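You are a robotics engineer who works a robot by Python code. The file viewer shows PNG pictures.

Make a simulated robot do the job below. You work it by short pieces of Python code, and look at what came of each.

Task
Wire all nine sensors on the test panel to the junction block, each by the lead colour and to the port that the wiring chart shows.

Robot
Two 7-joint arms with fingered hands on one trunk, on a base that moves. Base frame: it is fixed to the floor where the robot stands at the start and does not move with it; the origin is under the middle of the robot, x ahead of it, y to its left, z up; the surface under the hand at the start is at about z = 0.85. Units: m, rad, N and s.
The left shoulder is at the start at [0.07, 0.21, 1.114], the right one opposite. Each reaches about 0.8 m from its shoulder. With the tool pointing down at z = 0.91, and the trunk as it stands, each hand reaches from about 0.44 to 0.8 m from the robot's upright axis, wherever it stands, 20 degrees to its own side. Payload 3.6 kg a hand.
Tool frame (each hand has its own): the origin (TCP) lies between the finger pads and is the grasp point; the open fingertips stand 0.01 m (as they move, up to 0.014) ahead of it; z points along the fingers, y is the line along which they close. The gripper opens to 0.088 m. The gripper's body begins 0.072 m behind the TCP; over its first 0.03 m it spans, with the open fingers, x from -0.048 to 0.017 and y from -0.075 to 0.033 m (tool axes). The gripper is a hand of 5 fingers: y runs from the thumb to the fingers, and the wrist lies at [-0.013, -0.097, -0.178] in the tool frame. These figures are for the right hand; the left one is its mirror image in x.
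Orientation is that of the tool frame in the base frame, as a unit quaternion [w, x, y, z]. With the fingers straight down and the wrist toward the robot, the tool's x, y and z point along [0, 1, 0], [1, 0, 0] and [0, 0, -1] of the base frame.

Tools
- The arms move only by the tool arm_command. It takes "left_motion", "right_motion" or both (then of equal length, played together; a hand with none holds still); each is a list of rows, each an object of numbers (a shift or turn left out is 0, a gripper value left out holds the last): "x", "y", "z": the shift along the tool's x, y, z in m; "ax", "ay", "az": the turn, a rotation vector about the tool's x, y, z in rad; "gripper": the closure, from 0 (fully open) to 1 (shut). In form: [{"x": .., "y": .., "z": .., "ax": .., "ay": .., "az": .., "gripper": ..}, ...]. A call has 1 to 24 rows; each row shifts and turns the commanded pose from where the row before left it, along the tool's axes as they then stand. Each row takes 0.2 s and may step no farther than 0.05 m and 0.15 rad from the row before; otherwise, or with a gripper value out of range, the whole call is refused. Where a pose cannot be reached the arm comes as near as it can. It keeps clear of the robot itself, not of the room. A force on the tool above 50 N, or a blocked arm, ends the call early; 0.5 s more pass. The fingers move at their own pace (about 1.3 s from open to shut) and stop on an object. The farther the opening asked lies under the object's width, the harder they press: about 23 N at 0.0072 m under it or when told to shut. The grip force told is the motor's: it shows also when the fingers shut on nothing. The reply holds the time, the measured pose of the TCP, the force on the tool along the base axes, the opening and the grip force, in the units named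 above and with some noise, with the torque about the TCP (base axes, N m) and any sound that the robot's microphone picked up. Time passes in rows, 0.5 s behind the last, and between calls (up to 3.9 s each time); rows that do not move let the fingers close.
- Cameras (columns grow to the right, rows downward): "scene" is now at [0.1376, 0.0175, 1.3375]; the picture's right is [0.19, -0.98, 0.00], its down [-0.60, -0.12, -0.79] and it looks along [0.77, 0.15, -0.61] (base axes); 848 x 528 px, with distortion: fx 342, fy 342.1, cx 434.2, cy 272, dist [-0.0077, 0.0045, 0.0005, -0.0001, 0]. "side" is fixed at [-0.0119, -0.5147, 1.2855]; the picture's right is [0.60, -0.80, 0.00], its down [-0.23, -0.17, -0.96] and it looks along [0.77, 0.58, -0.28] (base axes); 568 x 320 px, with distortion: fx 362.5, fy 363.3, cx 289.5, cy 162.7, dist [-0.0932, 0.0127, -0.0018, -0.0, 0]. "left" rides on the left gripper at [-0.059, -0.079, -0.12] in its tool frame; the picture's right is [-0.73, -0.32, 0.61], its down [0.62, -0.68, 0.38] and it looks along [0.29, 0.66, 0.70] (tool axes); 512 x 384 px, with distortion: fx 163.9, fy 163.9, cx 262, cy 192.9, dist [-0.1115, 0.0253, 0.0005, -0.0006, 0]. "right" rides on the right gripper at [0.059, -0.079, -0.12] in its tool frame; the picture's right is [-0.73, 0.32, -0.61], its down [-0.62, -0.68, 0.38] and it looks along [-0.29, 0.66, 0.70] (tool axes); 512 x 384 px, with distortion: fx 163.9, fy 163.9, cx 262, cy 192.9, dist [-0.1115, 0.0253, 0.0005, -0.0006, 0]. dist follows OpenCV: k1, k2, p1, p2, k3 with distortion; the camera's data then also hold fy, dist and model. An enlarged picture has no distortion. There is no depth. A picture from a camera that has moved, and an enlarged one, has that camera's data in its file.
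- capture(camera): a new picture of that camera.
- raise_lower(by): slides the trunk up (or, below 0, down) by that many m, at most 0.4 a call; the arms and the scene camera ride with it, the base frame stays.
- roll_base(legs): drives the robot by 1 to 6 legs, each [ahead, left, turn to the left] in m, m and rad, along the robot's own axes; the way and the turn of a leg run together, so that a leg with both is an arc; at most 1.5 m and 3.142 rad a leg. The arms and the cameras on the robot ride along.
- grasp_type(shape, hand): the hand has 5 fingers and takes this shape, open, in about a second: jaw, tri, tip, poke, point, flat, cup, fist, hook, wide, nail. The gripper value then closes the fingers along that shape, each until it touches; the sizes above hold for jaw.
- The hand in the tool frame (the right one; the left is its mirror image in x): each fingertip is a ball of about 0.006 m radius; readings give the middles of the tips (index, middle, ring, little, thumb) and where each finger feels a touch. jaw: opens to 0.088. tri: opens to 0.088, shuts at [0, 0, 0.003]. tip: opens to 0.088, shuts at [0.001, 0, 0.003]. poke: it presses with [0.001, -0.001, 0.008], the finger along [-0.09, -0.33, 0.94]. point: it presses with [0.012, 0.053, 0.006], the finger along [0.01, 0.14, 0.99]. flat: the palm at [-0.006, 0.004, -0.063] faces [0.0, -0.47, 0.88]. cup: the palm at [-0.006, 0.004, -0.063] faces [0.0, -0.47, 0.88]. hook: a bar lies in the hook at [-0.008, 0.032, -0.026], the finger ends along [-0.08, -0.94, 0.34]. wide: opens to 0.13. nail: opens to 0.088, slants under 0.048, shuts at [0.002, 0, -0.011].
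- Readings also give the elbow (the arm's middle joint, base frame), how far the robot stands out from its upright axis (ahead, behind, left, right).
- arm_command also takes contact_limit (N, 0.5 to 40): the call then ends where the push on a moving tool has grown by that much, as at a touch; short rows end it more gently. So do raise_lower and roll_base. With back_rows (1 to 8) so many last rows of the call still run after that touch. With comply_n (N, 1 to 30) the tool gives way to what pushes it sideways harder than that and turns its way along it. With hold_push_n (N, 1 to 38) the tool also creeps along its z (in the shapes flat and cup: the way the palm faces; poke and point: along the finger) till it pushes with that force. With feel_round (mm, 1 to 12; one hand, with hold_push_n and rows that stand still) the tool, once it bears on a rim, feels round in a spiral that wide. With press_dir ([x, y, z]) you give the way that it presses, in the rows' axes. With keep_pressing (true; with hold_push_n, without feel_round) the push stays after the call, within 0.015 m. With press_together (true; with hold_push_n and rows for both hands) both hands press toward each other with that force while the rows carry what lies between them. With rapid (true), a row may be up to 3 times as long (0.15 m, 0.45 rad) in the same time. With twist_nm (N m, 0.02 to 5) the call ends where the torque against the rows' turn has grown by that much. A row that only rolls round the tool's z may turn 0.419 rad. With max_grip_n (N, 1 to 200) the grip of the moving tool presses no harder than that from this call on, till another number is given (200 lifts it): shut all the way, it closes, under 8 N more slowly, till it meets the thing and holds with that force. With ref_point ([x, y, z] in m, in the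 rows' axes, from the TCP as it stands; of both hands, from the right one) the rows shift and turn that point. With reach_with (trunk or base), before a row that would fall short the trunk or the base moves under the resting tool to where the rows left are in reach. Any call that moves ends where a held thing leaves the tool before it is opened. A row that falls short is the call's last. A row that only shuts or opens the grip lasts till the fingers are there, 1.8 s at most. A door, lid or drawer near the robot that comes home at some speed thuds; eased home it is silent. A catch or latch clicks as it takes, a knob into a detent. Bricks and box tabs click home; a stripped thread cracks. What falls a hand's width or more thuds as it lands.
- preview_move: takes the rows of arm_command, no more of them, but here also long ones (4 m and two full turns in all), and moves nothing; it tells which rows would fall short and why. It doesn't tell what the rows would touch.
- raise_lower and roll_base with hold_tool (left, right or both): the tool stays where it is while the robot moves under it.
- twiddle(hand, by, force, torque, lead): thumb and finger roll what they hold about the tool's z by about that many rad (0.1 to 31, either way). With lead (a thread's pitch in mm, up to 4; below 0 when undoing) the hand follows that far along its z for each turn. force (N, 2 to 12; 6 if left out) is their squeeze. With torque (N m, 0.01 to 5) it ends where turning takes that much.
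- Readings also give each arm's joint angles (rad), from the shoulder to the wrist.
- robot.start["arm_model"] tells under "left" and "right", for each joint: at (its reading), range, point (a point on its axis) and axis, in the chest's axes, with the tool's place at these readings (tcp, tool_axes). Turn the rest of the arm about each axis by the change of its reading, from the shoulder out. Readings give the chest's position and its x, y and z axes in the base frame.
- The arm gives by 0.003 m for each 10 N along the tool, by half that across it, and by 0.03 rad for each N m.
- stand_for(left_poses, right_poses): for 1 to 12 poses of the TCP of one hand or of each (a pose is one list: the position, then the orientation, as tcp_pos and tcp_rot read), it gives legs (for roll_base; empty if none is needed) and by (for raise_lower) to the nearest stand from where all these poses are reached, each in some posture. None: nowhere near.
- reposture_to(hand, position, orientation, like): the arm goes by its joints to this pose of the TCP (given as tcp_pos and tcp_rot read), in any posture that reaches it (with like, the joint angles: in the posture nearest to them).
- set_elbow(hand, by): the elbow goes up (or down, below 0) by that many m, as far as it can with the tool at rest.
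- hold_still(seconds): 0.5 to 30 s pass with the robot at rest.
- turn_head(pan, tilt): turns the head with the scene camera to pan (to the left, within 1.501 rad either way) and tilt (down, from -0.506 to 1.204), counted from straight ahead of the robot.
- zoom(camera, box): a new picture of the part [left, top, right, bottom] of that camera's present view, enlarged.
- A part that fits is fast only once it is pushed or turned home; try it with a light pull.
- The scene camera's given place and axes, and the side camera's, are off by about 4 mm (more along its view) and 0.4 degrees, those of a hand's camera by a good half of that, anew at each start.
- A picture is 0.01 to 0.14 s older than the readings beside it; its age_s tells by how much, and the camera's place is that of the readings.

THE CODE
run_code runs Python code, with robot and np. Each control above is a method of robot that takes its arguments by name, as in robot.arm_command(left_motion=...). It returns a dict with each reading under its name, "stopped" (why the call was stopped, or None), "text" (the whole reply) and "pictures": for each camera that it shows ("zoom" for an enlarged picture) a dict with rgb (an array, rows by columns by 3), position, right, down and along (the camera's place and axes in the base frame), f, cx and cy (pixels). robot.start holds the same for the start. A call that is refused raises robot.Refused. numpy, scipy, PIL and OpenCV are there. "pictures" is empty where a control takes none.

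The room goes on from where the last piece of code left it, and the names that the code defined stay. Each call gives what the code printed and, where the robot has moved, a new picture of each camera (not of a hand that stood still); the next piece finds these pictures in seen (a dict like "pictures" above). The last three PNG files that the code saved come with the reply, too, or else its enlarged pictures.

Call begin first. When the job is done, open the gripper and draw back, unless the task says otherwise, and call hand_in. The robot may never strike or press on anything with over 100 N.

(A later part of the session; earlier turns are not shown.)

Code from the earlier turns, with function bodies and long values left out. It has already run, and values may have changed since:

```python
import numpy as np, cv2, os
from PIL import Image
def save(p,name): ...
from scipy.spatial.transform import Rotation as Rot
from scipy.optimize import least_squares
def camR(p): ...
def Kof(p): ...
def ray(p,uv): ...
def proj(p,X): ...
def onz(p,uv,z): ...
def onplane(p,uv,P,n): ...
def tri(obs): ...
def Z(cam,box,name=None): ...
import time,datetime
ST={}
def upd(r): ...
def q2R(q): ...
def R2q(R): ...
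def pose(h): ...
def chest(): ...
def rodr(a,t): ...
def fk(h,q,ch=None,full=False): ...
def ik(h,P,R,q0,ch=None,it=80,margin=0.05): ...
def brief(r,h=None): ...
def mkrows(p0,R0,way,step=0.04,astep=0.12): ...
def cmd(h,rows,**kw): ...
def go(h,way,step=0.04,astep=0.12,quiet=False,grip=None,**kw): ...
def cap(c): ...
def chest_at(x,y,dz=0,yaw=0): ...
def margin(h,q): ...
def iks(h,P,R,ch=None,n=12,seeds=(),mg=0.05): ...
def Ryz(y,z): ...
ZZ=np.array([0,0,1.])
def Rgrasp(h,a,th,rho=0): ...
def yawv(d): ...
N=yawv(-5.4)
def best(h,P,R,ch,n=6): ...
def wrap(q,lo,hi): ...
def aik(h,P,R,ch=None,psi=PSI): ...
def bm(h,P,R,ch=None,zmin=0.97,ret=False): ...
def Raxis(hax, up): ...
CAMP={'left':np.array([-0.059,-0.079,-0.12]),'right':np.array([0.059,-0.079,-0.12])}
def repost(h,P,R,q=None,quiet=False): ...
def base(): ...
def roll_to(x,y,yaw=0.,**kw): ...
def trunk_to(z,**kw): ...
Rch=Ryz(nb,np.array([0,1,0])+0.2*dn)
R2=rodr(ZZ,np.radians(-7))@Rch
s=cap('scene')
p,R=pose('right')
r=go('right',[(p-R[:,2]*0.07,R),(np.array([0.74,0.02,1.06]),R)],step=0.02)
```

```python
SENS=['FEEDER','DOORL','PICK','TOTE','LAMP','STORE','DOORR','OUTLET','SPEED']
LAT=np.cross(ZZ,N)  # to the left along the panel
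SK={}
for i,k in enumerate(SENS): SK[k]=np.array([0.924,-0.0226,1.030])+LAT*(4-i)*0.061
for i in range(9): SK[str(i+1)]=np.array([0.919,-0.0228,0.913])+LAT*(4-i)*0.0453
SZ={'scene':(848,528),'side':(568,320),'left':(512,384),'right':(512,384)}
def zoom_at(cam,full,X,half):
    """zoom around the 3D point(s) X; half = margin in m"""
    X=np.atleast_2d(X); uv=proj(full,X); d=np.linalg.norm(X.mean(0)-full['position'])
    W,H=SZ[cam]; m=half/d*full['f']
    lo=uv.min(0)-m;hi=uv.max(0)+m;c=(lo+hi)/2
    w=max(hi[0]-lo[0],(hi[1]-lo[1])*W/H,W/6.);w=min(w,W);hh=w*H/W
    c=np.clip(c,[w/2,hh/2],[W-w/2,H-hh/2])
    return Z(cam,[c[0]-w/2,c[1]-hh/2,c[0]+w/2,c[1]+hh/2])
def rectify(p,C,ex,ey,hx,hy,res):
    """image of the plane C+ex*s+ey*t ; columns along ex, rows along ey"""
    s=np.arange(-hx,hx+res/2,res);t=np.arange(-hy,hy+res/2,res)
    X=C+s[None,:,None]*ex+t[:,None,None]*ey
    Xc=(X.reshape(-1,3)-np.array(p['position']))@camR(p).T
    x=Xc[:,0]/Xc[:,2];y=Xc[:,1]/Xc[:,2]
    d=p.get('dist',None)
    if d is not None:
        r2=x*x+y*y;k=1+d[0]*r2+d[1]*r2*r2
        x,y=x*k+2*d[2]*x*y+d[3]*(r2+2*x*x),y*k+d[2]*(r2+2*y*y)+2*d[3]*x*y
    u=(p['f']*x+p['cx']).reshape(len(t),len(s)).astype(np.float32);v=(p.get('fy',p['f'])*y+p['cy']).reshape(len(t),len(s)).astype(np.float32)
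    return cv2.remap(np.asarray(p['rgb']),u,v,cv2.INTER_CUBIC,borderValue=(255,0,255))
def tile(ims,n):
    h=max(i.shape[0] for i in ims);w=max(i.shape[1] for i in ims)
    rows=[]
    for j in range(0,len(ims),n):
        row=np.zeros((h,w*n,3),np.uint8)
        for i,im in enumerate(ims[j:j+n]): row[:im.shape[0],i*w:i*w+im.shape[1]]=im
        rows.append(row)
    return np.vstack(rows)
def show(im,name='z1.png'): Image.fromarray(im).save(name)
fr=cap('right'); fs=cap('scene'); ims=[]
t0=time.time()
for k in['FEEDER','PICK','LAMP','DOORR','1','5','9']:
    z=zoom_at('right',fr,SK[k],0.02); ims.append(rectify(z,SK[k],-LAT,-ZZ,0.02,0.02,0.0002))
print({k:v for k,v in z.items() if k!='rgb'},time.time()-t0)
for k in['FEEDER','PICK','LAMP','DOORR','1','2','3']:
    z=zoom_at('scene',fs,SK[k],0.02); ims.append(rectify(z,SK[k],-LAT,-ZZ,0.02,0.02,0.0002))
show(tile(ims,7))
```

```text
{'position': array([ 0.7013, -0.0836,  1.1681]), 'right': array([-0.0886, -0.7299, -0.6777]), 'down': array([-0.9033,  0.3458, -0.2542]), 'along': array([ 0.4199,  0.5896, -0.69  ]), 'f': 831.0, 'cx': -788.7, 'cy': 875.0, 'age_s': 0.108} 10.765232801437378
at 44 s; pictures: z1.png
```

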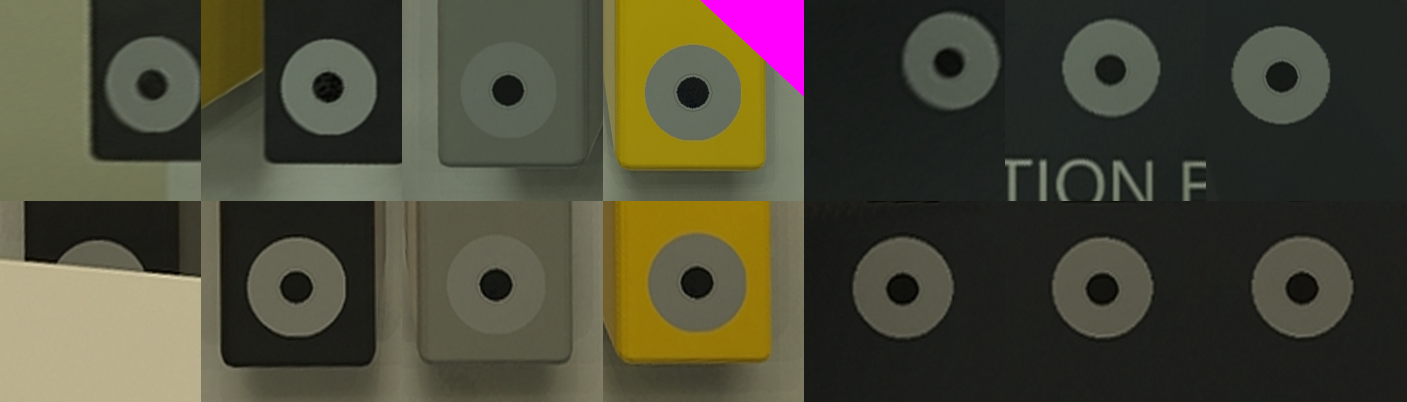

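```python
def find_socket(z,C,half=0.024,res=0.0002):
    im=rectify(z,C,-LAT,-ZZ,half,half,res)
    g=np.log(im.astype(np.float32).mean(2)+10); g[(im[...,0]>240)&(im[...,1]<20)]=np.median(g)
    n=int(0.0065/res); yy,xx=np.mgrid[-n:n+1,-n:n+1]*res; rr=np.hypot(xx,yy)
    T=np.clip((rr-0.0032)/0.0004+0.5,0,1).astype(np.float32)
    m=cv2.matchTemplate(g.astype(np.float32),T,cv2.TM_CCOEFF_NORMED)
    j,i=np.unravel_index(np.argmax(m),m.shape); sc_=m[j,i]
    if not(0<j<m.shape[0]-1 and 0<i<m.shape[1]-1): return None,0,im
    di=0.5*(m[j,i-1]-m[j,i+1])/(m[j,i-1]-2*m[j,i]+m[j,i+1]);dj=0.5*(m[j-1,i]-m[j+1,i])/(m[j-1,i]-2*m[j,i]+m[j+1,i])
    ci,cj=i+di+n,j+dj+n
    X=C+(-LAT)*(ci*res-half)+(-ZZ)*(cj*res-half)
    im=im.copy();cv2.circle(im,(int(round(ci)),int(round(cj))),int(0.01/res),(255,0,0),1)
    return X,float(sc_),im
OBS=[]  # (cam, view id, cam position, cam R, socket, normalised xy)
VID=[0]
def inview(p,X,cam,b=12):
    if (X-p['position'])@p['along']<0.03: return False
    v=camR(p)@(X-p['position'])
    if np.hypot(v[0],v[1])/v[2]>2.2: return False
    uv=proj(p,X)[0];W,H=SZ[cam];return b<uv[0]<W-b and b<uv[1]<H-b
def survey(cam,groups=None):
    f=cap(cam);VID[0]+=1;got=[]
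    groups=groups or [SENS[0:3],SENS[3:6],SENS[6:9],list('123'),list('456'),list('789')]
    for g in groups:
        g=[k for k in g if inview(f,SK[k],cam)]
        if not g: continue
        z=zoom_at(cam,f,[SK[k] for k in g],0.02)
        for k in g:
            X,s,im=find_socket(z,SK[k])
            if s>0.88:
                v=camR(z)@(X-z['position']); OBS.append((cam,VID[0],np.array(z['position']),camR(z),k,v[:2]/v[2])); got.append(k)
    print(cam,got)
upd(robot.grasp_type(shape='tri',hand='right')); cmd('right',[{'gripper':0.75}])
survey('right');survey('scene')
for P,rho,th in(([0.80,0.05,1.0],75,35),([0.80,-0.08,0.99],50,35),([0.76,-0.12,1.06],90,60),([0.78,0.06,1.06],100,55)):
    R=Rgrasp('right',N,th,rho); print(bm('right',np.array(P),R))
    go('right',[(P,R)],quiet=True); upd(robot.hold_still(seconds=0.5)); survey('right')
survey('scene'); brief(r)
```

```text
right ['FEEDER', 'DOORL', 'PICK', 'TOTE', 'LAMP', 'STORE', 'DOORR', '1', '2', '3', '4', '5', '6', '7', '8', '9']
scene ['DOORL', 'PICK', 'TOTE', 'LAMP', 'STORE', 'DOORR', 'SPEED', '1', '2', '3', '4']
0.74
right ['FEEDER', 'DOORL', 'PICK', 'TOTE', 'LAMP', 'STORE', '1', '2', '3', '4', '5', '6', '7']
0.5
right ['PICK', 'TOTE', 'LAMP', 'STORE', 'DOORR', 'OUTLET', '1', '2', '3', '4', '5', '6', '7', '8', '9']
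0.43
right ['FEEDER', 'DOORL', 'PICK', 'TOTE', 'LAMP', 'STORE', 'DOORR', 'OUTLET', 'SPEED', '1', '2', '3', '4', '5', '6', '7', '8', '9']
0.56
right ['FEEDER', 'DOORL', 'PICK', 'TOTE', 'LAMP', 'STORE', 'DOORR', 'OUTLET', 'SPEED', '1', '2', '3', '4', '5', '6', '7', '8', '9']
scene ['DOORL', 'PICK', 'TOTE', 'LAMP', 'STORE', 'DOORR', 'OUTLET', 'SPEED', '1', '2', '3', '4', '5', '6', '7']
t=44.1 stopped=None
 left pos [0.5719 0.4192 1.3809] F [0.2, 0.1, -0.1] T [0.01, 0.01, -0.01] w 0.0877 g 0.1 q [ 0.18  2.26  0.52  1.74  2.17 -1.42  0.46] elb [0.24 0.54 1.42]
 right pos [ 0.7793 -0.0932  1.0297] F [0.2, -0.3, -0.2] T [-0.05, -0.01, 0.01] w 0.0223 g 0.0 q [ 0.56  0.64 -0.36  1.94  0.78 -1.41  3.02] elb [ 0.41 -0.28  1.01]
 EX: right joints allow a turn about the tool's z of: [1.571, -2.094]
at 57 s; pictures: scene, right, side, 127_zoom.png, 128_zoom.png, 129_zoom.png
```

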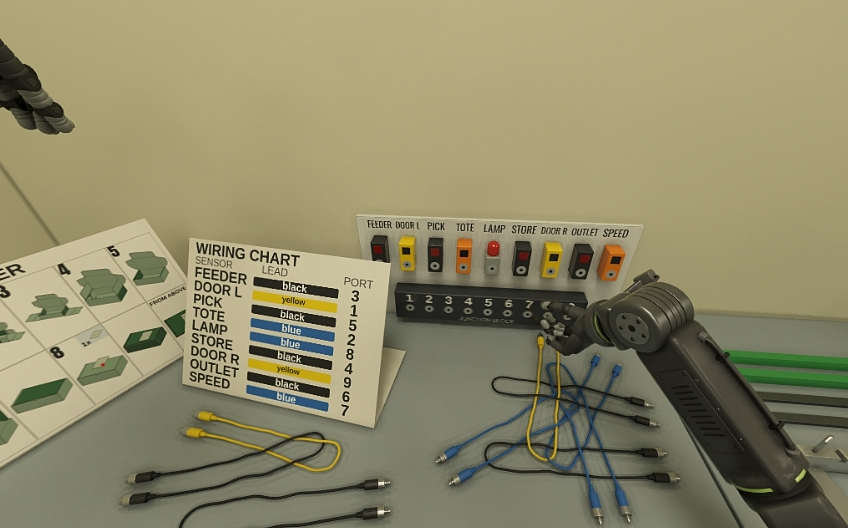

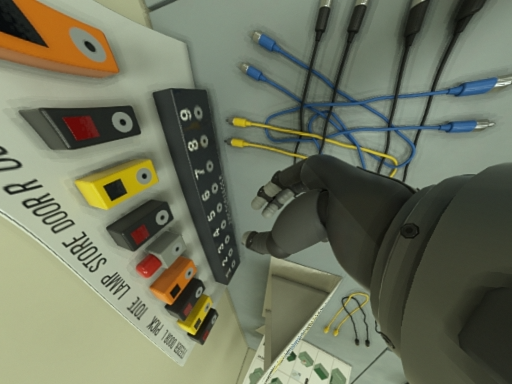

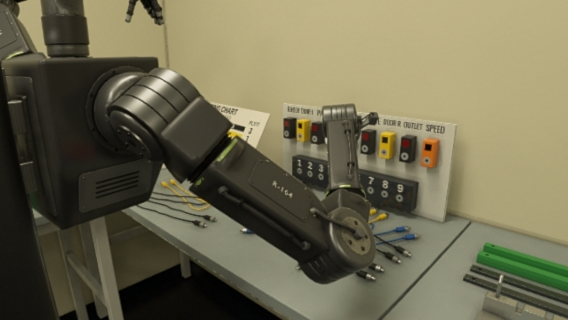

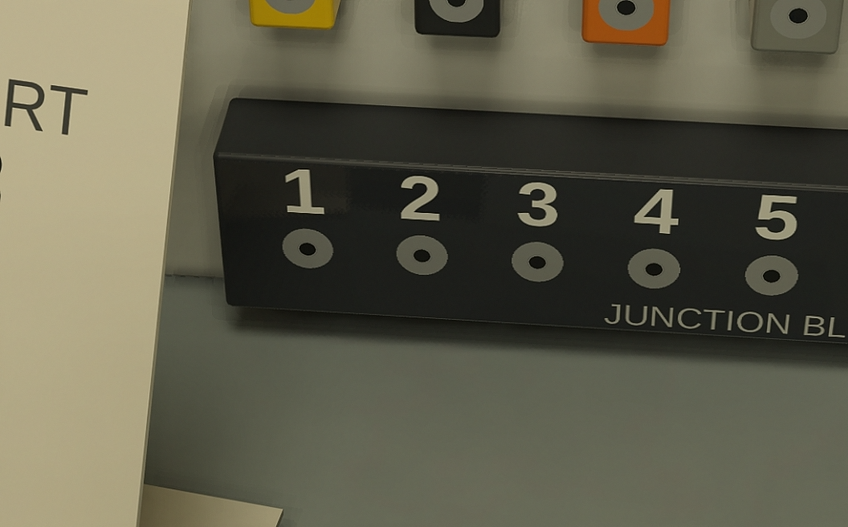

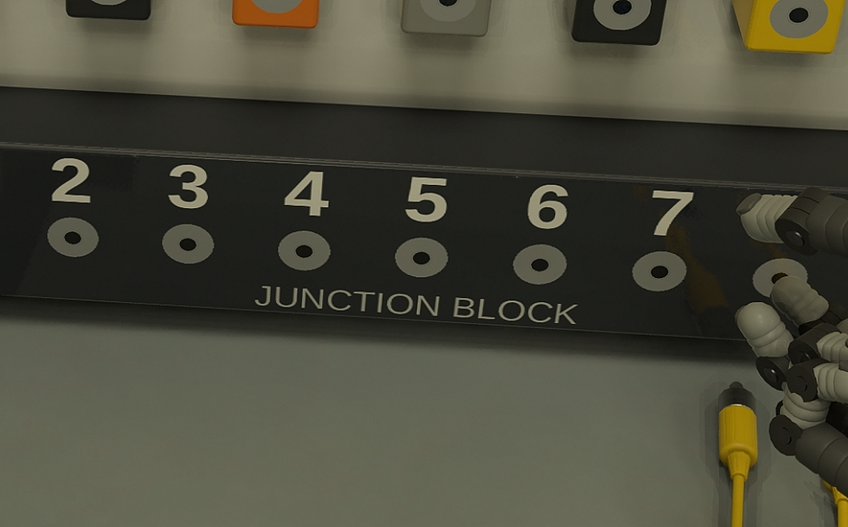

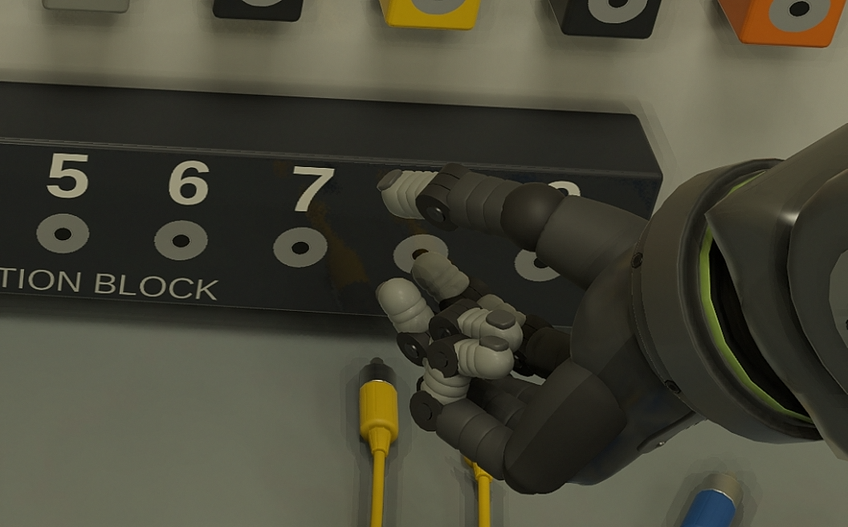

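```python
CAL={c:np.zeros(6) for c in('scene','right','left','side')}  # rot (cam axes), shift (cam axes)
def corr(cam,pos,R,c=None):
    c=CAL[cam] if c is None else c
    return pos+R.T@c[3:],Rot.from_rotvec(c[:3]).as_matrix()@R
def skmodel(x):
    n=yawv(x[0]);l=np.cross(ZZ,n);S={}
    for i,k in enumerate(SENS): S[k]=x[1:4]+l*(4-i)*x[4]
    for i in range(9): S[str(i+1)]=x[5:8]+l*(4-i)*x[8]
    return S
def bundle(verbose=True):
    cams=['scene','right','left','side']; vids=sorted({o[1] for o in OBS}); vi={v:i for i,v in enumerate(vids)}
    def res(x):
        S=skmodel(x[:9]);C={c:x[9+6*i:15+6*i] for i,c in enumerate(cams)};V=x[33:].reshape(-1,6);out=[]
        cache={}
        for cam,v,pos,R,k,xy in OBS:
            key=(v,id(R))
            if key not in cache: cache[key]=corr(cam,pos,R,C[cam]+V[vi[v]])
            p_,R_=cache[key]; d=R_@(S[k]-p_)
            out.append((d[:2]/d[2]-xy)/(0.0004 if cam=='scene' else 0.0012*(1+0.5*xy@xy)))
        pri=[np.r_[C[c][:3]/(0.006 if c in('scene','side') else 0.004),C[c][3:]/(0.004 if c in('scene','side') else 0.0025)] for c in cams]
        return np.r_[np.concatenate(out),np.concatenate(pri),(V/np.r_[[0.001]*3,[0.0005]*3]).ravel()]
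    x0=np.r_[-5.4,SK['LAMP'],0.061,SK['5'],0.045,np.concatenate([CAL[c] for c in cams]),np.zeros(6*len(vids))]
    s=least_squares(res,x0,loss='soft_l1',x_scale=np.r_[1,[0.001]*(len(x0)-1)])
    x=s.x; cov=np.linalg.inv(s.jac.T@s.jac); sd=np.sqrt(np.diag(cov))
    if verbose:
        print('rms',np.sqrt(np.mean(s.fun[:2*len(OBS)]**2)));print('panel',x[:9],'\n sd',sd[:9])
        for i,c in enumerate(cams): print(c,x[9+6*i:15+6*i],sd[9+6*i:15+6*i])
        print(x[33:].reshape(-1,6))
    return x
x=bundle()
print(ST['right_tcp_pos'],pose('right')[1].T@(np.array(seen['right']['position'])-pose('right')[0]))
```

```text
rms 0.1287846048282994
panel [-5.4796  0.9324 -0.0185  1.0249  0.0619  0.9281 -0.0182  0.9051  0.0459] 
 sd [0.1291 0.0014 0.0011 0.0012 0.0003 0.0013 0.0011 0.0015 0.0002]
scene [-0.0027  0.0063 -0.0037 -0.0003  0.0039 -0.001 ] [0.0027 0.0027 0.0016 0.0021 0.0022 0.0024]
right [ 0.0069  0.0001  0.0011 -0.0009  0.001   0.0009] [0.0009 0.0014 0.0024 0.0007 0.0007 0.0013]
left [ 0. -0. -0. -0. -0. -0.] [0.004  0.004  0.004  0.0025 0.0025 0.0025]
side [-0. -0. -0.  0. -0. -0.] [0.006 0.006 0.006 0.004 0.004 0.004]
[[-0.      0.     -0.0001 -0.     -0.0001 -0.    ]
 [-0.      0.0001  0.     -0.      0.     -0.    ]
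 [-0.0002  0.0002 -0.0003 -0.0003 -0.0001  0.    ]
 [-0.0001 -0.0004  0.0002  0.0002  0.      0.0007]
 [ 0.0005  0.0001  0.0004 -0.0003  0.0006  0.0001]
 [ 0.      0.0001 -0.0001  0.0004 -0.0001 -0.0008]
 [-0.0001 -0.     -0.0001  0.      0.     -0.    ]]
[0.7793, -0.0932, 1.0297] [ 0.0593 -0.0791 -0.1196]
at 57 s; pictures: none, as the robot has not moved
```

```python
def setcal(x):
    global SK,N,LAT
    SK=skmodel(x[:9]);N=yawv(x[0]);LAT=np.cross(ZZ,N)
    for i,c in enumerate(['scene','right','left','side']): CAL[c]=x[9+6*i:15+6*i].copy()
setcal(x)
def fix(p,cam):
    if p.get('fixed'): return p
    q=dict(p);pos,R=corr(cam,np.array(p['position']),camR(p))
    q.update(position=pos,right=R[0],down=R[1],along=R[2],fixed=True,raw=p,cam=cam);return q
def cap(c): return fix(robot.capture(camera=c)['pictures'][c],c)
def Z(cam,box,name=None):
    p=fix(robot.zoom(camera=cam,box=[int(round(b)) for b in box])['pictures']['zoom'],cam)
    if name: save(p,name)
    return p
def sols(h,P,R,ch=None,zmin=0.98):
    Q,m,EL,PS=aik(h,P,R,ch);out=[]
    for sg in(-1,1):
        ok=(EL[:,2]>zmin)&(PS>0)&(PS<np.radians(150))&(Q[:,5]*sg>0)
        if ok.any():
            i=np.argmax(np.where(ok,m,-9));out.append((Q[i],m[i],np.degrees(PS[i])))
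        else: out.append(None)
    return out
def ps(s): return ' | '.join('none' if a is None else '%s m%.2f psi%d'%(np.round(a[0],1),a[1],a[2]) for a in s)
ch=chest_at(0.22,0.15,0.12)
for y in(30,60,90,120,150,180): print('pick',y,ps(sols('right',[0.65,0.05,0.86],Rgrasp('right',yawv(y),32),ch)))
for rho in(15,30,60,75,90): print('ins',rho,ps(sols('right',SK['4']-0.03*N,Rgrasp('right',N,32,rho),ch)))
for b in((0.22,0.28,0),(0.25,0.25,0.25),(0.22,0.25,0.4)):
    print(b,ps(sols('right',[0.665,0.535,0.86],Rgrasp('right',yawv(75),32),chest_at(b[0],b[1],0.1,b[2]))))
    print('   p1',ps(sols('right',SK['1']-0.02*N,Rgrasp('right',N,32,70),chest_at(b[0],b[1],0.1,b[2]))))
```

```text
pick 30 none | none
pick 60 [ 0.1  0.7 -0.8  2.2 -0.1 -1.2  1.8] m0.19 psi45 | none
pick 90 [ 0.   0.6 -0.5  2.1  0.5 -0.9  0.9] m0.42 psi45 | [ 0.   0.6 -0.5  2.1 -2.7  0.9 -2.2] m0.21 psi45
pick 120 [ 0.5  0.9 -0.9  1.9  1.3 -0.7  0.3] m0.65 psi70 | [ 1.4  0.9 -2.1  1.9 -1.8  0.2 -2.5] m0.48 psi110
pick 150 [ 1.1  0.8 -1.7  1.6  2.1 -0.8 -0.6] m0.66 psi95 | [ 1.3  0.8 -1.9  1.6 -0.8  0.7  2.4] m0.56 psi105
pick 180 [ 1.4  0.5 -2.   1.2  2.5 -1.1 -1.1] m0.31 psi110 | [ 1.4  0.5 -2.2  1.2 -0.4  1.   1.9] m0.37 psi119
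ins 15 [ 1.4  0.1 -1.9  0.9  1.  -1.3  2.9] m0.09 psi105 | [ 1.5  0.1 -2.2  0.9 -1.8  1.2 -0.2] m0.25 psi125
ins 30 [ 1.2  0.3 -1.5  1.1  0.8 -1.3  2.8] m0.13 psi80 | [ 1.6  0.2 -2.2  1.1 -1.8  1.  -0.1] m0.41 psi119
ins 60 [ 0.9  0.4 -0.9  1.2  0.9 -1.1  2.6] m0.34 psi55 | [ 1.4  0.5 -1.8  1.2 -1.8  0.7 -0.3] m0.74 psi100
ins 75 [ 0.8  0.5 -0.9  1.1  1.1 -0.9  2.5] m0.51 psi55 | [ 1.2  0.6 -1.7  1.1 -1.5  0.5 -0.6] m0.88 psi95
ins 90 [ 0.9  0.5 -1.1  1.   1.8 -0.6  2.2] m0.78 psi70 | [ 0.9  0.5 -1.1  1.  -1.4  0.6 -0.9] m0.78 psi70
(0.22, 0.28, 0) [ 1.  -0.2 -1.7  1.3  0.2 -1.3  2.3] m0.16 psi70 | [ 1.2 -0.3 -1.9  1.3 -2.7  1.2 -0.7] m0.11 psi90
   p1 [ 1.5  0.4 -2.1  1.   2.  -0.5  2.5] m0.47 psi115 | [ 1.3  0.5 -1.7  1.  -1.5  0.6 -0.5] m0.78 psi95
(0.25, 0.25, 0.25) [ 1.4 -0.2 -2.1  1.5  0.6 -1.3  2.9] m0.15 psi110 | [ 1.4 -0.2 -2.1  1.5 -2.5  1.3 -0.3] m0.15 psi110
   p1 [ 0.5  0.6 -0.4  1.5  0.8 -1.1  2.7] m0.27 psi45 | [ 1.3  0.9 -1.7  1.5 -1.9  0.6 -0. ] m0.84 psi100
(0.22, 0.25, 0.4) [ 1.5 -0.  -2.1  1.6  0.6 -1.3  2.9] m0.12 psi110 | [ 1.6 -0.1 -2.3  1.6 -2.4  1.2 -0.1] m0.24 psi125
   p1 [ 0.4  0.8 -0.3  1.5  0.9 -1.1  2.7] m0.32 psi50 | [ 1.2  1.1 -1.6  1.5 -1.8  0.6 -0.1] m0.86 psi100
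at 57 s; pictures: none, as the robot has not moved
```

```python
def go(h,way,step=0.04,astep=0.12,quiet=False,grip=None,**kw):
    p,R=pose(h); rows=mkrows(p,R,way,step,astep)
    if grip is not None: rows[0]['gripper']=float(grip)
    for i in range(0,len(rows),24):
        r=cmd(h,rows[i:i+24],**kw)
        if r['stopped']: break
    p1,R1=pose(h);Rt=[w[1] for w in way if w[1] is not None];Rt=Rt[-1] if Rt else R
    ep=np.linalg.norm(p1-np.array(way[-1][0]));ea=np.linalg.norm(Rot.from_matrix(R1.T@Rt).as_rotvec())
    r['ok']=(not r['stopped']) and ep<0.005 and ea<0.04
    if not quiet or not r['ok']:
        brief(r,h); print('  err %.4f m %.3f rad'%(ep,ea))
    return r
def preview(h,way,step=0.04,astep=0.12):
    p,R=pose(h); rows=mkrows(p,R,way,step,astep)
    if len(rows)>24: rows=mkrows(p,R,way,step*len(rows)/20,astep*len(rows)/20)
    return robot.preview_move(**{h+'_motion':rows})['text']
def jpath(h,q1,n=7):
    q0=np.array(ST[h+'_joint angles'])
    return np.array([np.r_[fk(h,q0+(q1-q0)*t)[0],fk(h,q0+(q1-q0)*t,full=True)[2][3]] for t in np.linspace(0,1,n)])
p,R=pose('right'); go('right',[(np.array([0.68,-0.15,1.13]),R)],quiet=True)
Pp=np.array([0.66,-0.33,1.15]);Rp=Rgrasp('right',N,32,60)
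s=sols('right',Pp,Rp);print(ps(s));print(jpath('right',s[1][0]))
```

```text
t=57.1 stopped=None
 right pos [ 0.7739 -0.0985  1.0358] F [-0.3, 1.3, 0.2] T [-0.01, 0.04, 0.01] w 0.0223 g 0.0 q [ 0.56  0.65 -0.34  1.96  0.81 -1.41  3.01] elb [ 0.41 -0.29  1.01]
 EX: right hand out of reach, approached as far as the arm can: row 1 (row 1: joint 6, 7 at its end (1 is at the shoulder); short by 0.029 m and 0.0 rad) | right joints allow a turn about the tool's z of: [0.0, -2.443]
  err 0.1426 m 0.011 rad
[ 0.1  2.1 -0.3  1.8  2.3 -0.9  2. ] m0.50 psi115 | [ 0.1  2.1 -0.3  1.8 -0.8  0.9 -1.1] m0.50 psi115
[[ 0.7712 -0.0989  1.0369  0.4036 -0.2876  1.0122]
 [ 0.8006 -0.1965  1.0723  0.367  -0.3405  1.0448]
 [ 0.7987 -0.2699  1.1136  0.3313 -0.3808  1.0913]
 [ 0.7836 -0.3147  1.155   0.3002 -0.4062  1.1489]
 [ 0.762  -0.3247  1.1864  0.2766 -0.4154  1.214 ]
 [ 0.7259 -0.3139  1.183   0.2624 -0.4078  1.2819]
 [ 0.6597 -0.3297  1.1511  0.2584 -0.3838  1.3478]]
at 57 s; pictures: scene, right, side
```

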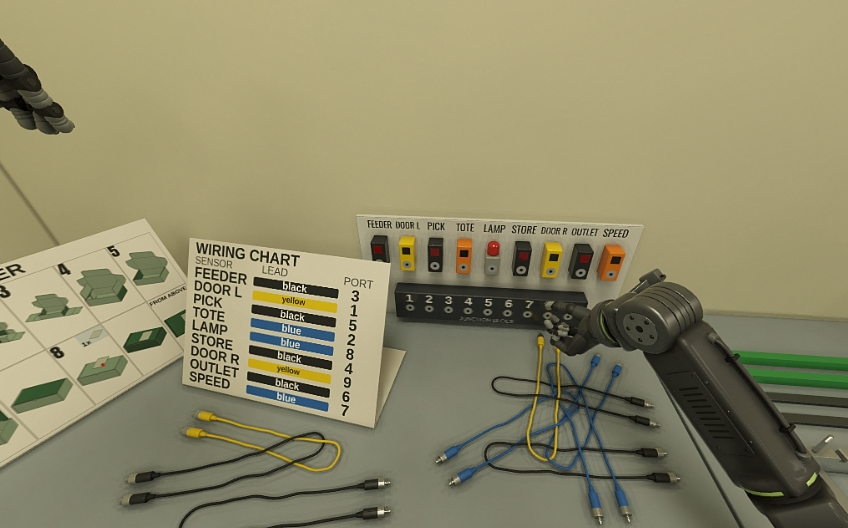

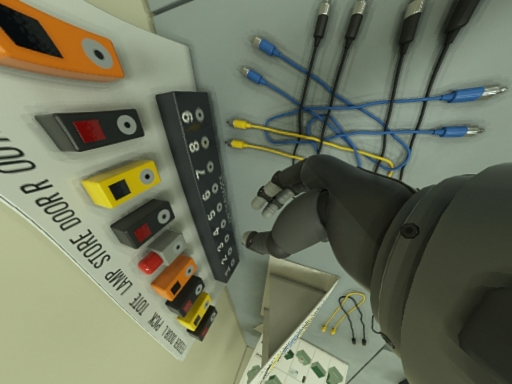

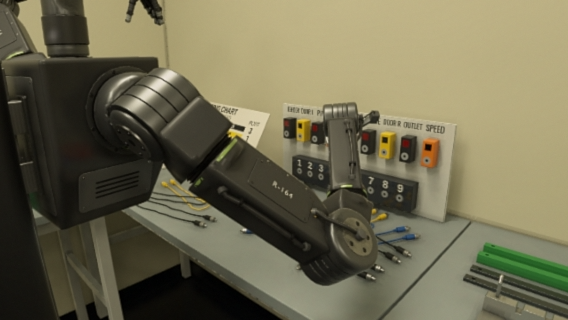

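```python
def jclear(h,q1,n=15):
    q0=np.array(ST[h+'_joint angles']);out=[]
    for t in np.linspace(0,1,n):
        P,R,pts,_=fk(h,q0+(q1-q0)*t,full=True); c=P+R@CAMP[h]
        out.append([(SK['5']-P)@N,(SK['5']-c)@N,P[2],c[2],pts[3][2],pts[5][2],P[1],c[1]])
    out=np.array(out);return 'min gap to panel tcp %.3f cam %.3f; min z tcp %.3f cam %.3f elbow %.3f wrist %.3f; max y %.3f %.3f'%(*out[:,:6].min(0),*out[:,6:].max(0))
Pp=np.array([0.62,-0.30,1.15]);Rp=Rgrasp('right',yawv(15),32,60)
s=sols('right',Pp,Rp);print(ps(s));print(jclear('right',s[1][0]))
repost('right',Pp,Rp,s[1][0])
upd(robot.turn_head(pan=0,tilt=0.9))
TZ=0.85
def topmap(C,hx,hy,res=0.0005,z=None,cam='scene',grid=0.05,nx=1,ny=1):
    """top view: up = +x, left = +y"""
    C=np.array([C[0],C[1],TZ+0.005 if z is None else z]); f=cap(cam); out=None
    for i in range(nx):
        for j in range(ny):
            c=C+np.array([hx*(2*i+1-nx)/nx,hy*(2*j+1-ny)/ny,0])
            cs=np.array([c+[a*hx/nx,b*hy/ny,0] for a in(-1,1) for b in(-1,1)])
            zz=zoom_at(cam,f,cs,0.01)
            im=rectify(zz,C,np.array([0,-1.,0]),np.array([-1.,0,0]),hy,hx,res)
            if out is None: out=im.copy()
            r0=int(round((hx-(c[0]-C[0])-hx/nx)/res));c0=int(round((hy-(c[1]-C[1])-hy/ny)/res))
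            r1=r0+int(round(2*hx/nx/res))+1;c1=c0+int(round(2*hy/ny/res))+1
            out[r0:r1,c0:c1]=im[r0:r1,c0:c1]
    out=np.clip(out.astype(float)*1.35,0,255).astype(np.uint8)
    if grid:
        for xx in np.arange(np.ceil((C[0]-hx)/grid)*grid,C[0]+hx,grid):
            r_=int(round((C[0]+hx-xx)/res));cv2.putText(out,'%.2f'%xx,(0,r_+4),0,0.4,(255,0,0),1)
            for yy in np.arange(np.ceil((C[1]-hy)/grid)*grid,C[1]+hy,grid):
                c_=int(round((C[1]+hy-yy)/res));cv2.drawMarker(out,(c_,r_),(255,0,0),cv2.MARKER_CROSS,5,1)
        for yy in np.arange(np.ceil((C[1]-hy)/grid)*grid,C[1]+hy,grid):
            cv2.putText(out,'%.2f'%yy,(int((C[1]+hy-yy)/res)-16,out.shape[0]-4),0,0.4,(255,0,0),1)
    return out
show(topmap([0.69,-0.08],0.25,0.3,nx=2,ny=2),'z1.png')
show(topmap([0.64,0.38],0.18,0.27,nx=1,ny=2),'z2.png')
```

```text
[ 0.2  2.1 -0.3  1.8  2.5 -1.   1.6] m0.37 psi115 | [ 0.2  2.1 -0.3  1.8 -0.6  1.  -1.6] m0.41 psi119
min gap to panel tcp 0.110 cam 0.197; min z tcp 1.037 cam 1.113 elbow 1.012 wrist 1.148; max y -0.099 -0.192
t=61.2 stopped=None
 right pos [ 0.6198 -0.2997  1.1497] F [-0.2, -0.2, 0.2] T [-0.03, 0.01, -0.02] w 0.0223 g 0.0 q [ 0.19  2.09 -0.35  1.78 -0.62  1.03 -1.57] elb [ 0.25 -0.38  1.36]
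at 62 s; pictures: scene, right, side, z1.png, z2.png
```

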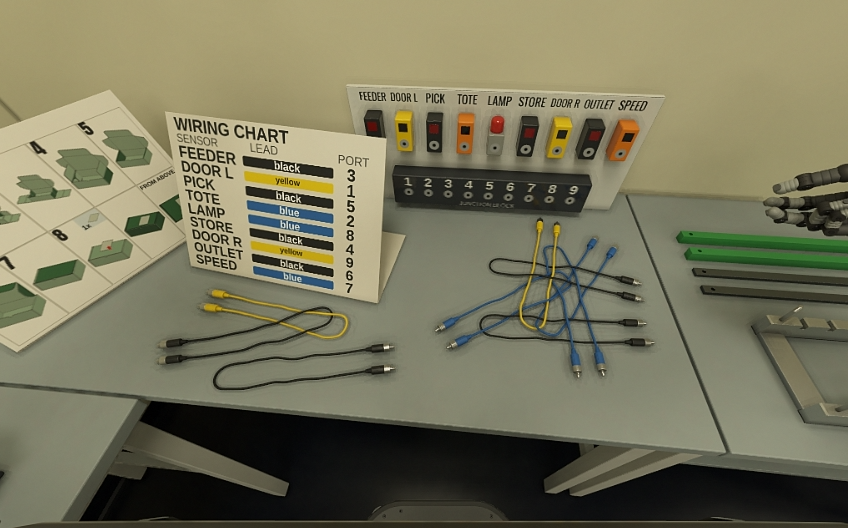

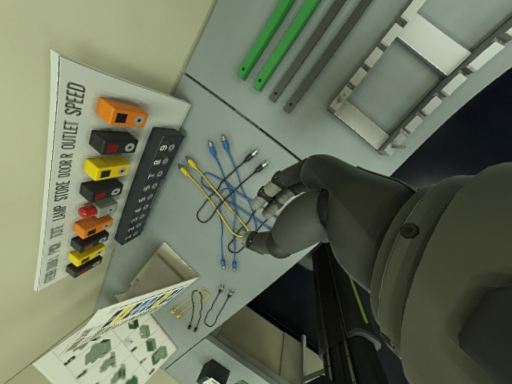

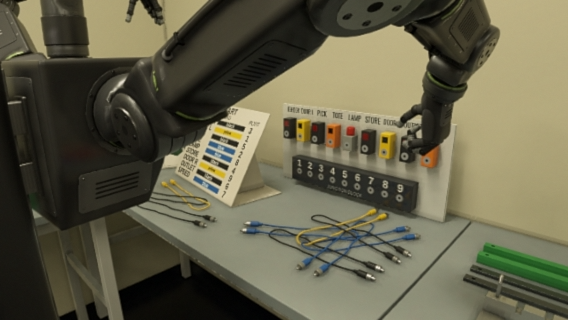

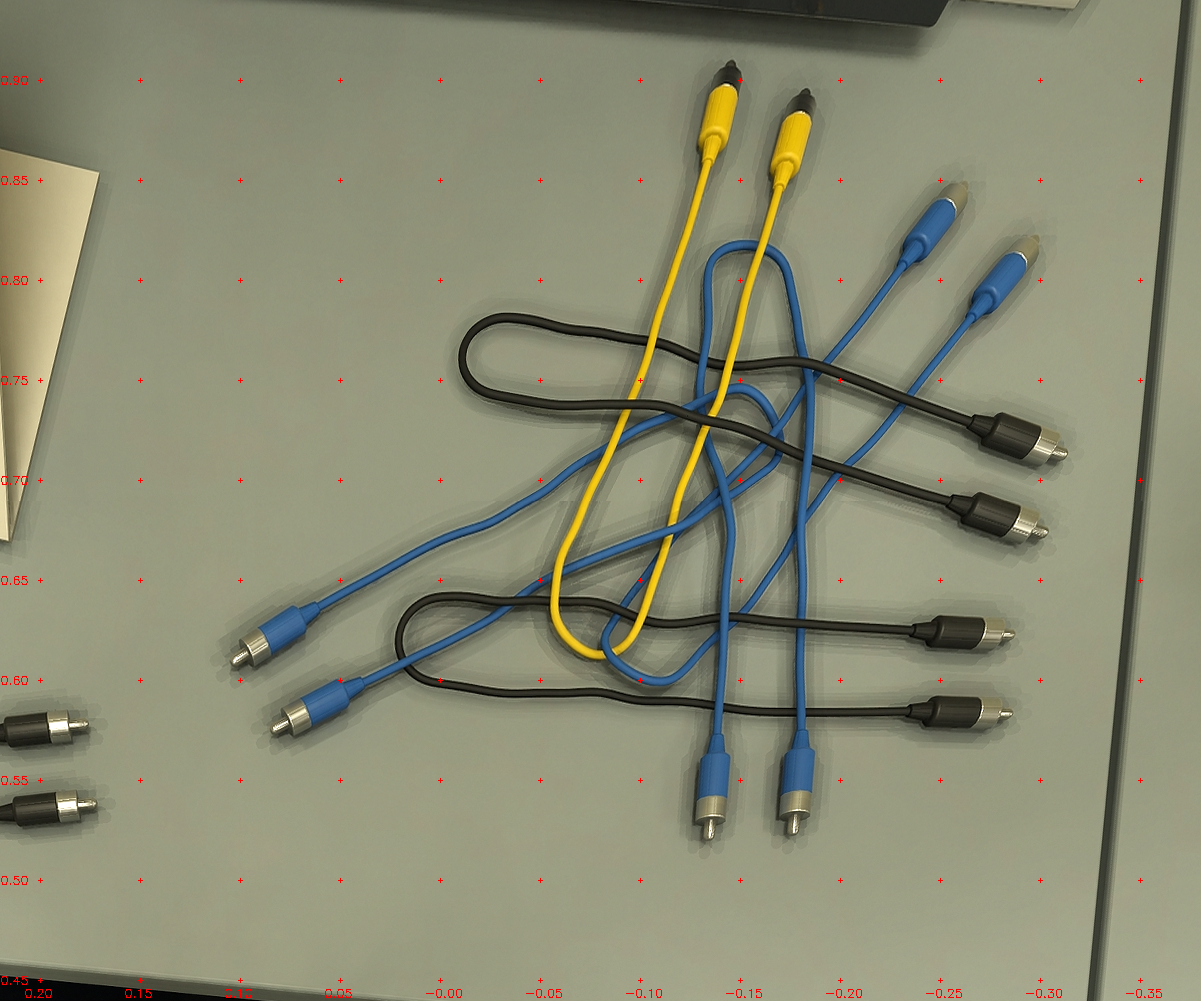

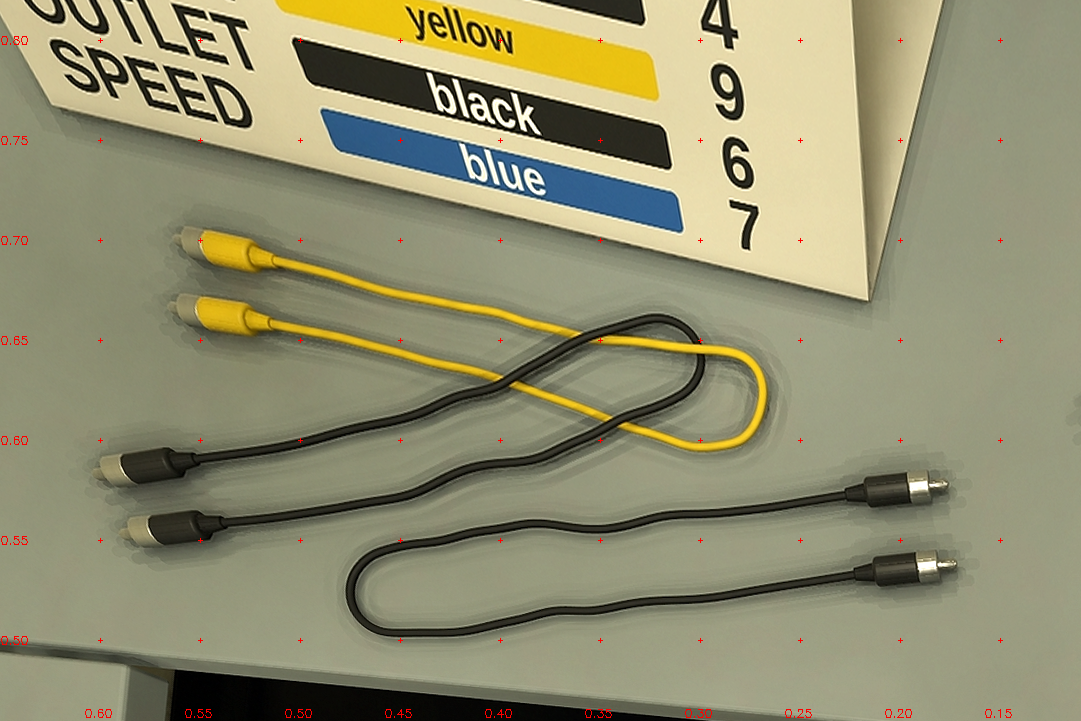

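```python
# plug profile along its axis, s from the middle of the coloured body, toward the pin
PROF=np.array([(-0.0205,0.0026),(-0.0115,0.0042),(-0.0112,0.006),(-0.0095,0.0074),(0.0115,0.0074),(0.0116,0.0071),(0.0215,0.0071),(0.0216,0.0023),(0.0295,0.0023),(0.031,0.0013),(0.0315,0.0003)])
def plug_rings(C,a,n=24,prof=None):
    prof=PROF if prof is None else prof
    a=np.array(a,float);a/=np.linalg.norm(a);u=np.cross(a,ZZ if abs(a[2])<0.9 else [1,0,0]);u/=np.linalg.norm(u);v=np.cross(a,u)
    t=np.linspace(0,2*np.pi,n,endpoint=False)
    return C+prof[:,0,None,None]*a+prof[:,1,None,None]*(np.cos(t)[None,:,None]*u+np.sin(t)[None,:,None]*v)
def plug_mask(p,C,a,seg=None):
    rg=plug_rings(C,a);uv=proj(p,rg.reshape(-1,3)).reshape(len(PROF),-1,2);m=np.zeros(p['rgb'].shape[:2],np.uint8)
    for i in(range(len(PROF)-1) if seg is None else seg):
        cv2.fillConvexPoly(m,cv2.convexHull(np.round(uv[i:i+2].reshape(-1,2)*8).astype(np.int32)),255,cv2.LINE_AA,3)
    return m
def overlay(p,C,a,gain=1.4,crop=None,extra=()):
    im=np.clip(p['rgb']*gain,0,255).astype(np.uint8).copy()
    m=plug_mask(p,C,a);cs,_=cv2.findContours((m>127).astype(np.uint8),cv2.RETR_EXTERNAL,cv2.CHAIN_APPROX_NONE)
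    for c in cs:
        for q in c[::3,0]: im[q[1],q[0]]=(255,0,0)
    for X in extra: cv2.drawMarker(im,tuple(int(round(v)) for v in proj(p,X)[0]),(0,255,0),cv2.MARKER_CROSS,7,1)
    if crop:
        c=proj(p,C+0.008*np.array(a))[0];s=int(crop/np.linalg.norm(C-p['position'])*p['f'])
        M=np.array([[200/s,0,200-c[0]*200/s],[0,200/s,200-c[1]*200/s]]);im=cv2.warpAffine(im,M,(400,400),flags=cv2.INTER_CUBIC)
    return im
f=cap('scene');fr=cap('right');ims=[]
for C,y in(([0.5895,0.057,0.8575],118),([0.5835,-0.255,0.8575],-92),([0.880,-0.1385,0.8575],-13)):
    C=np.array(C)
    for cam,ff in(('scene',f),('right',fr)):
        z=zoom_at(cam,ff,C,0.035);ims.append(overlay(z,C,yawv(y),crop=0.04))
show(tile([ims[i] for i in(0,2,4,1,3,5)],3))
for b in((0.22,0.15,0.1,0),(0.22,0.25,0.1,0),(0.25,0.2,0.2,0),(0.25,0.25,0.2,0),(0.25,0.2,0.28,0),(0.25,0.15,0.2,-0.3)):
    ch=chest_at(*b)
    print(b,ps(sols('right',[0.878,-0.138,0.863],Rgrasp('right',yawv(-10),32,5),ch)),'\n    ',ps(sols('right',SK['1']-0.02*N,Rgrasp('right',N,32,70),ch)))
```

```text
(0.22, 0.15, 0.1, 0) [ 1.4  0.5 -2.   1.1  0.9 -1.3  2.9] m0.08 psi110 | [ 1.6  0.4 -2.3  1.1 -2.   1.2 -0.1] m0.22 psi130 
     [ 0.9  0.  -0.7  0.9  0.7 -1.   2.6] m0.39 psi35 | [ 1.3  0.2 -1.6  0.9 -1.8  0.7 -0.3] m0.59 psi85
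(0.22, 0.25, 0.1, 0) [ 1.4  0.6 -1.9  1.1  0.8 -1.2  2.8] m0.23 psi110 | [ 1.5  0.6 -2.2  1.1 -2.1  1.1 -0.3] m0.33 psi125 
     [ 0.9  0.3 -0.9  1.   1.  -1.   2.5] m0.43 psi50 | [ 1.3  0.4 -1.7  1.  -1.6  0.6 -0.4] m0.77 psi95
(0.25, 0.2, 0.2, 0) [ 0.5  0.1 -0.   1.  -0.6 -1.2  2.1] m0.24 psi5 | [ 1.3  0.4 -2.2  1.  -2.2  1.  -0.1] m0.35 psi125 
     [ 0.8  0.1 -0.7  0.9  0.8 -0.8  2.5] m0.52 psi35 | [ 0.9  0.2 -1.   0.9 -2.2  0.7 -0.5] m0.61 psi55
(0.25, 0.25, 0.2, 0) [ 0.6  0.1  0.1  0.9 -0.6 -1.1  2. ] m0.32 psi5 | [ 1.2  0.5 -2.1  0.9 -2.3  1.  -0.2] m0.41 psi119 
     [ 0.8  0.3 -0.8  0.9  0.9 -0.8  2.4] m0.58 psi45 | [ 0.8  0.3 -1.   0.9 -2.1  0.7 -0.7] m0.66 psi55
(0.25, 0.2, 0.28, 0) none | none 
     none | none
(0.25, 0.15, 0.2, -0.3) none | none 
     none | none
at 62 s; pictures: z1.png
```

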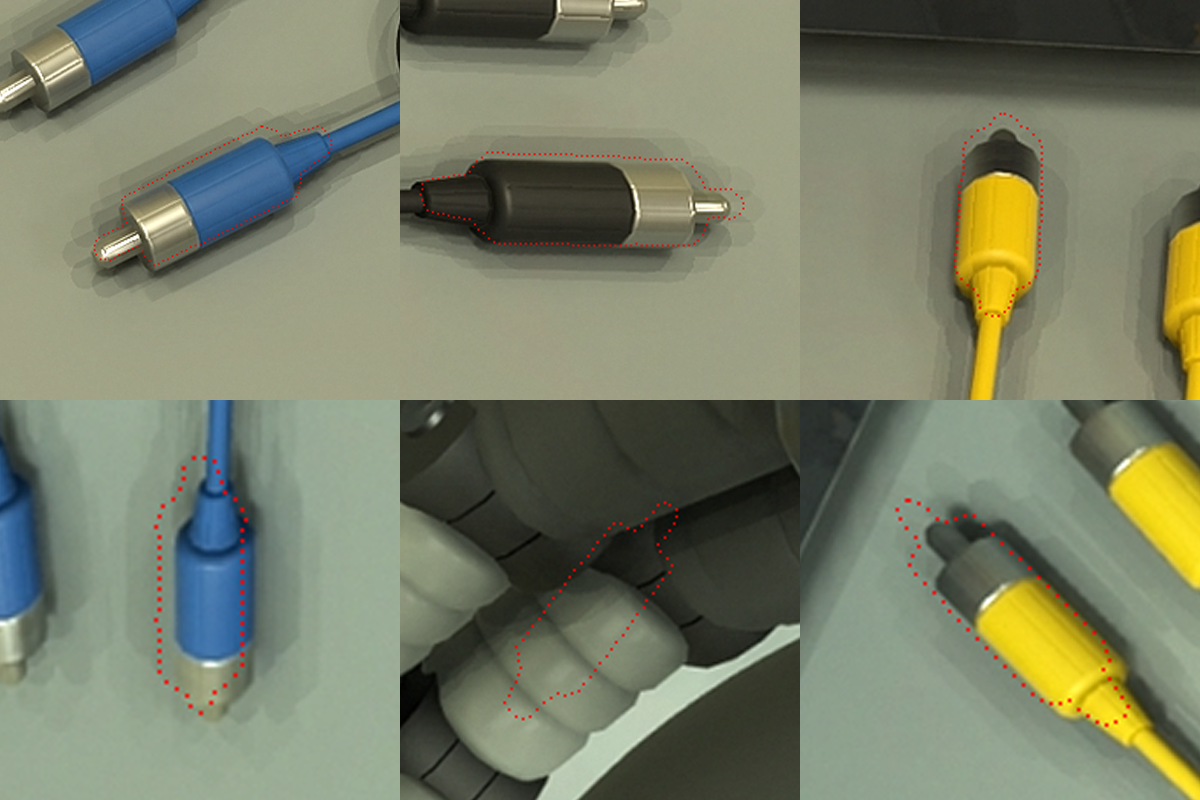

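```python
from scipy.ndimage import map_coordinates, gaussian_filter
from scipy.optimize import minimize
DIM=dict(rb=0.007,rc=0.0069,rp=0.0022,sb=-0.0115,sc=0.0115,sf=0.0215,st=0.031,ss=-0.0215)
def setprof():
    global PROF
    d=DIM
    PROF=np.array([(d['ss'],0.0027),(d['sb']-0.0002,0.004),(d['sb'],d['rb']-0.002),(d['sb']+0.002,d['rb']),(d['sc'],d['rb']),(d['sc']+1e-4,d['rc']),(d['sf'],d['rc']),(d['sf']+1e-4,d['rp']),(d['st']-d['rp'],d['rp']),(d['st']-0.3*d['rp'],0.7*d['rp']),(d['st'],0.0002)])
setprof()
def pj(p,X):
    Xc=(X-p['position'])@np.array([p['right'],p['down'],p['along']]).T
    return np.c_[p['f']*Xc[:,0]/Xc[:,2]+p['cx'],p['f']*Xc[:,1]/Xc[:,2]+p['cy']]
def edge_pts(p,C,a,d=None,parts='bcrfpts'):
    """edge points, tangent points and weights (3D)"""
    d=DIM if d is None else d
    v=C+0.012*a-p['position'];v/=np.linalg.norm(v);w=np.cross(a,v);w/=np.linalg.norm(w);u=np.cross(w,a) # u points away from camera
    if u@v<0:u=-u
    X=[];T=[];Wt=[]
    def limb(s0,s1,r0,r1,n,wt):
        t=np.linspace(0,1,n)[:,None]
        for sg in(-1,1):
            X.append(C+(s0+(s1-s0)*t)*a+sg*(r0+(r1-r0)*t)*w);T.append(np.tile((s1-s0)*a+sg*(r1-r0)*w,(n,1)));Wt.append(np.full(n,wt))
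    def arc(s,r,t0,t1,n,wt):
        t=np.radians(np.linspace(t0,t1,n))[:,None]
        X.append(C+s*a+r*(-np.cos(t)*u+np.sin(t)*w));T.append(np.sin(t)*u+np.cos(t)*w);Wt.append(np.full(n,wt))
    cv=a@v; hid=abs(cv)/np.sqrt(1-cv*cv)*d['rc']
    if 'b' in parts: limb(d['sb']+0.003,d['sc']-0.001,d['rb'],d['rb'],12,1)
    if 'c' in parts: limb(d['sc']+0.001,d['sf']-0.001,d['rc'],d['rc'],8,1)
    if 'r' in parts: arc(d['sc'],d['rb'],-70,70,15,1)
    if 'f' in parts: arc(d['sf'],d['rc'],-70,70,14,0.8)
    if 'p' in parts:
        s0=d['sf']+0.0005+(hid if cv>0 else 0); s1=d['st']-d['rp']
        limb(min(s0,s1-1e-4),s1,d['rp'],d['rp'],6,1 if s0<s1-0.001 else 0.1)
    if 't' in parts:
        t=np.radians(np.linspace(-60,60,7))[:,None];e=np.cross(v,w);e=e if e@a>0 else -e
        X.append(C+(d['st']-d['rp'])*a+d['rp']*(np.cos(t)*e+np.sin(t)*w));T.append(-np.sin(t)*e+np.cos(t)*w);Wt.append(np.full(7,1.))
    if 's' in parts: limb(d['ss']+0.001,d['sb']-0.001-(hid if cv<0 else 0)*0.6,0.0028,0.0038,5,0.5)
    X=np.vstack(X);T=np.vstack(T);T/=np.linalg.norm(T,axis=1)[:,None]
    return X,T,np.concatenate(Wt)
def grads(p,C,sig_m):
    sig=max(0.7,sig_m*p['f']/((C-p['position'])@p['along']))
    key=('g',round(sig,1))
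    if key not in p:
        I=np.sqrt(p['rgb'].astype(np.float32)/255);B=cv2.GaussianBlur(I,(0,0),sig)
        p[key]=(cv2.Sobel(B,cv2.CV_32F,1,0,ksize=3)*sig/8,cv2.Sobel(B,cv2.CV_32F,0,1,ksize=3)*sig/8)
    return p[key]
def escore(p,G,C,a,d=None,parts='bcrfpts',wfun=None):
    X,T,Wt=edge_pts(p,C,a,d,parts);uv=pj(p,X);t=pj(p,X+1e-4*T)-uv;t/=np.linalg.norm(t,axis=1)[:,None]+1e-12
    if wfun is not None: Wt=Wt*wfun(uv)
    mx=uv[None,:,0].astype(np.float32);my=uv[None,:,1].astype(np.float32)
    gx=cv2.remap(G[0],mx,my,cv2.INTER_LINEAR)[0];gy=cv2.remap(G[1],mx,my,cv2.INTER_LINEAR)[0]
    gn=np.linalg.norm(gx*t[:,1:2]-gy*t[:,0:1],axis=1);gt=np.linalg.norm(gx*t[:,0:1]+gy*t[:,1:2],axis=1)
    e=np.maximum(gn-gt,0)
    return float(np.sum(Wt*e/(e+0.05)))
def nm(fun,x0,steps,it=400):
    x0=np.array(x0,float);steps=np.array(steps,float);n=len(x0)
    s=minimize(lambda u:fun(x0+u*steps),np.zeros(n),method='Nelder-Mead',options=dict(initial_simplex=np.vstack([np.zeros(n),np.eye(n)]),xatol=0.02,fatol=1e-3,maxfev=it))
    return x0+s.x*steps,s.fun
def fit_lying(views,C,yaw,freez=False,search=0.006,parts='bcrfpts'):
    C=np.array(C,float)
    def mk(sig):
        Gs=[grads(p,C,sig) for p in views]
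        return lambda x:-sum(escore(p,G,np.array([x[0],x[1],x[3] if freez else C[2]]),yawv(x[2]),None,parts) for p,G in zip(views,Gs))
    f1=mk(0.0008); g=np.arange(-search,search+1e-6,0.002)
    cand=sorted(((f1([C[0]+dx,C[1]+dy,yaw+dw,C[2]]),C[0]+dx,C[1]+dy,yaw+dw) for dx in g for dy in g for dw in(-8,0,8)))[:4]
    k=4 if freez else 3; best=None; f2=mk(0.0003)
    for c in cand:
        x,_=nm(f1,[c[1],c[2],c[3],C[2]][:k],[0.001,0.001,3,0.001][:k]); x,v=nm(f2,x,[0.0004,0.0004,1,0.0004][:k])
        if best is None or v<best[1]: best=(x,v)
    x=best[0]; return np.array([x[0],x[1],x[3] if freez else C[2]]),x[2],-best[1]
ims=[];FV=[]
for C,y in(([0.591,0.057,0.8545],118),([0.880,-0.1385,0.8545],-13),([0.723,-0.288,0.8545],-110),([0.552,-0.137,0.8545],176)):
    C=np.array(C);vs=[zoom_at('scene',f,C,0.035),zoom_at('right',fr,C,0.035)]
    C,y,s=fit_lying(vs,C,y,True);print(C,y,s);FV.append((vs,C,y))
    ims+=[overlay(z,C,yawv(y),crop=0.035) for z in vs]
show(tile(ims[::2]+ims[1::2],4))
```

```text
[0.5906 0.0574 0.8503] 120.56318683675744 54.10803834167733
[ 0.8756 -0.1374  0.8571] -13.271605733241062 77.5207263186806
[ 0.7218 -0.2834  0.8561] -109.81758497999293 67.74177620645911
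[ 0.551  -0.1371  0.8541] 174.82466088678825 46.37743217898
at 62 s; pictures: z1.png
```

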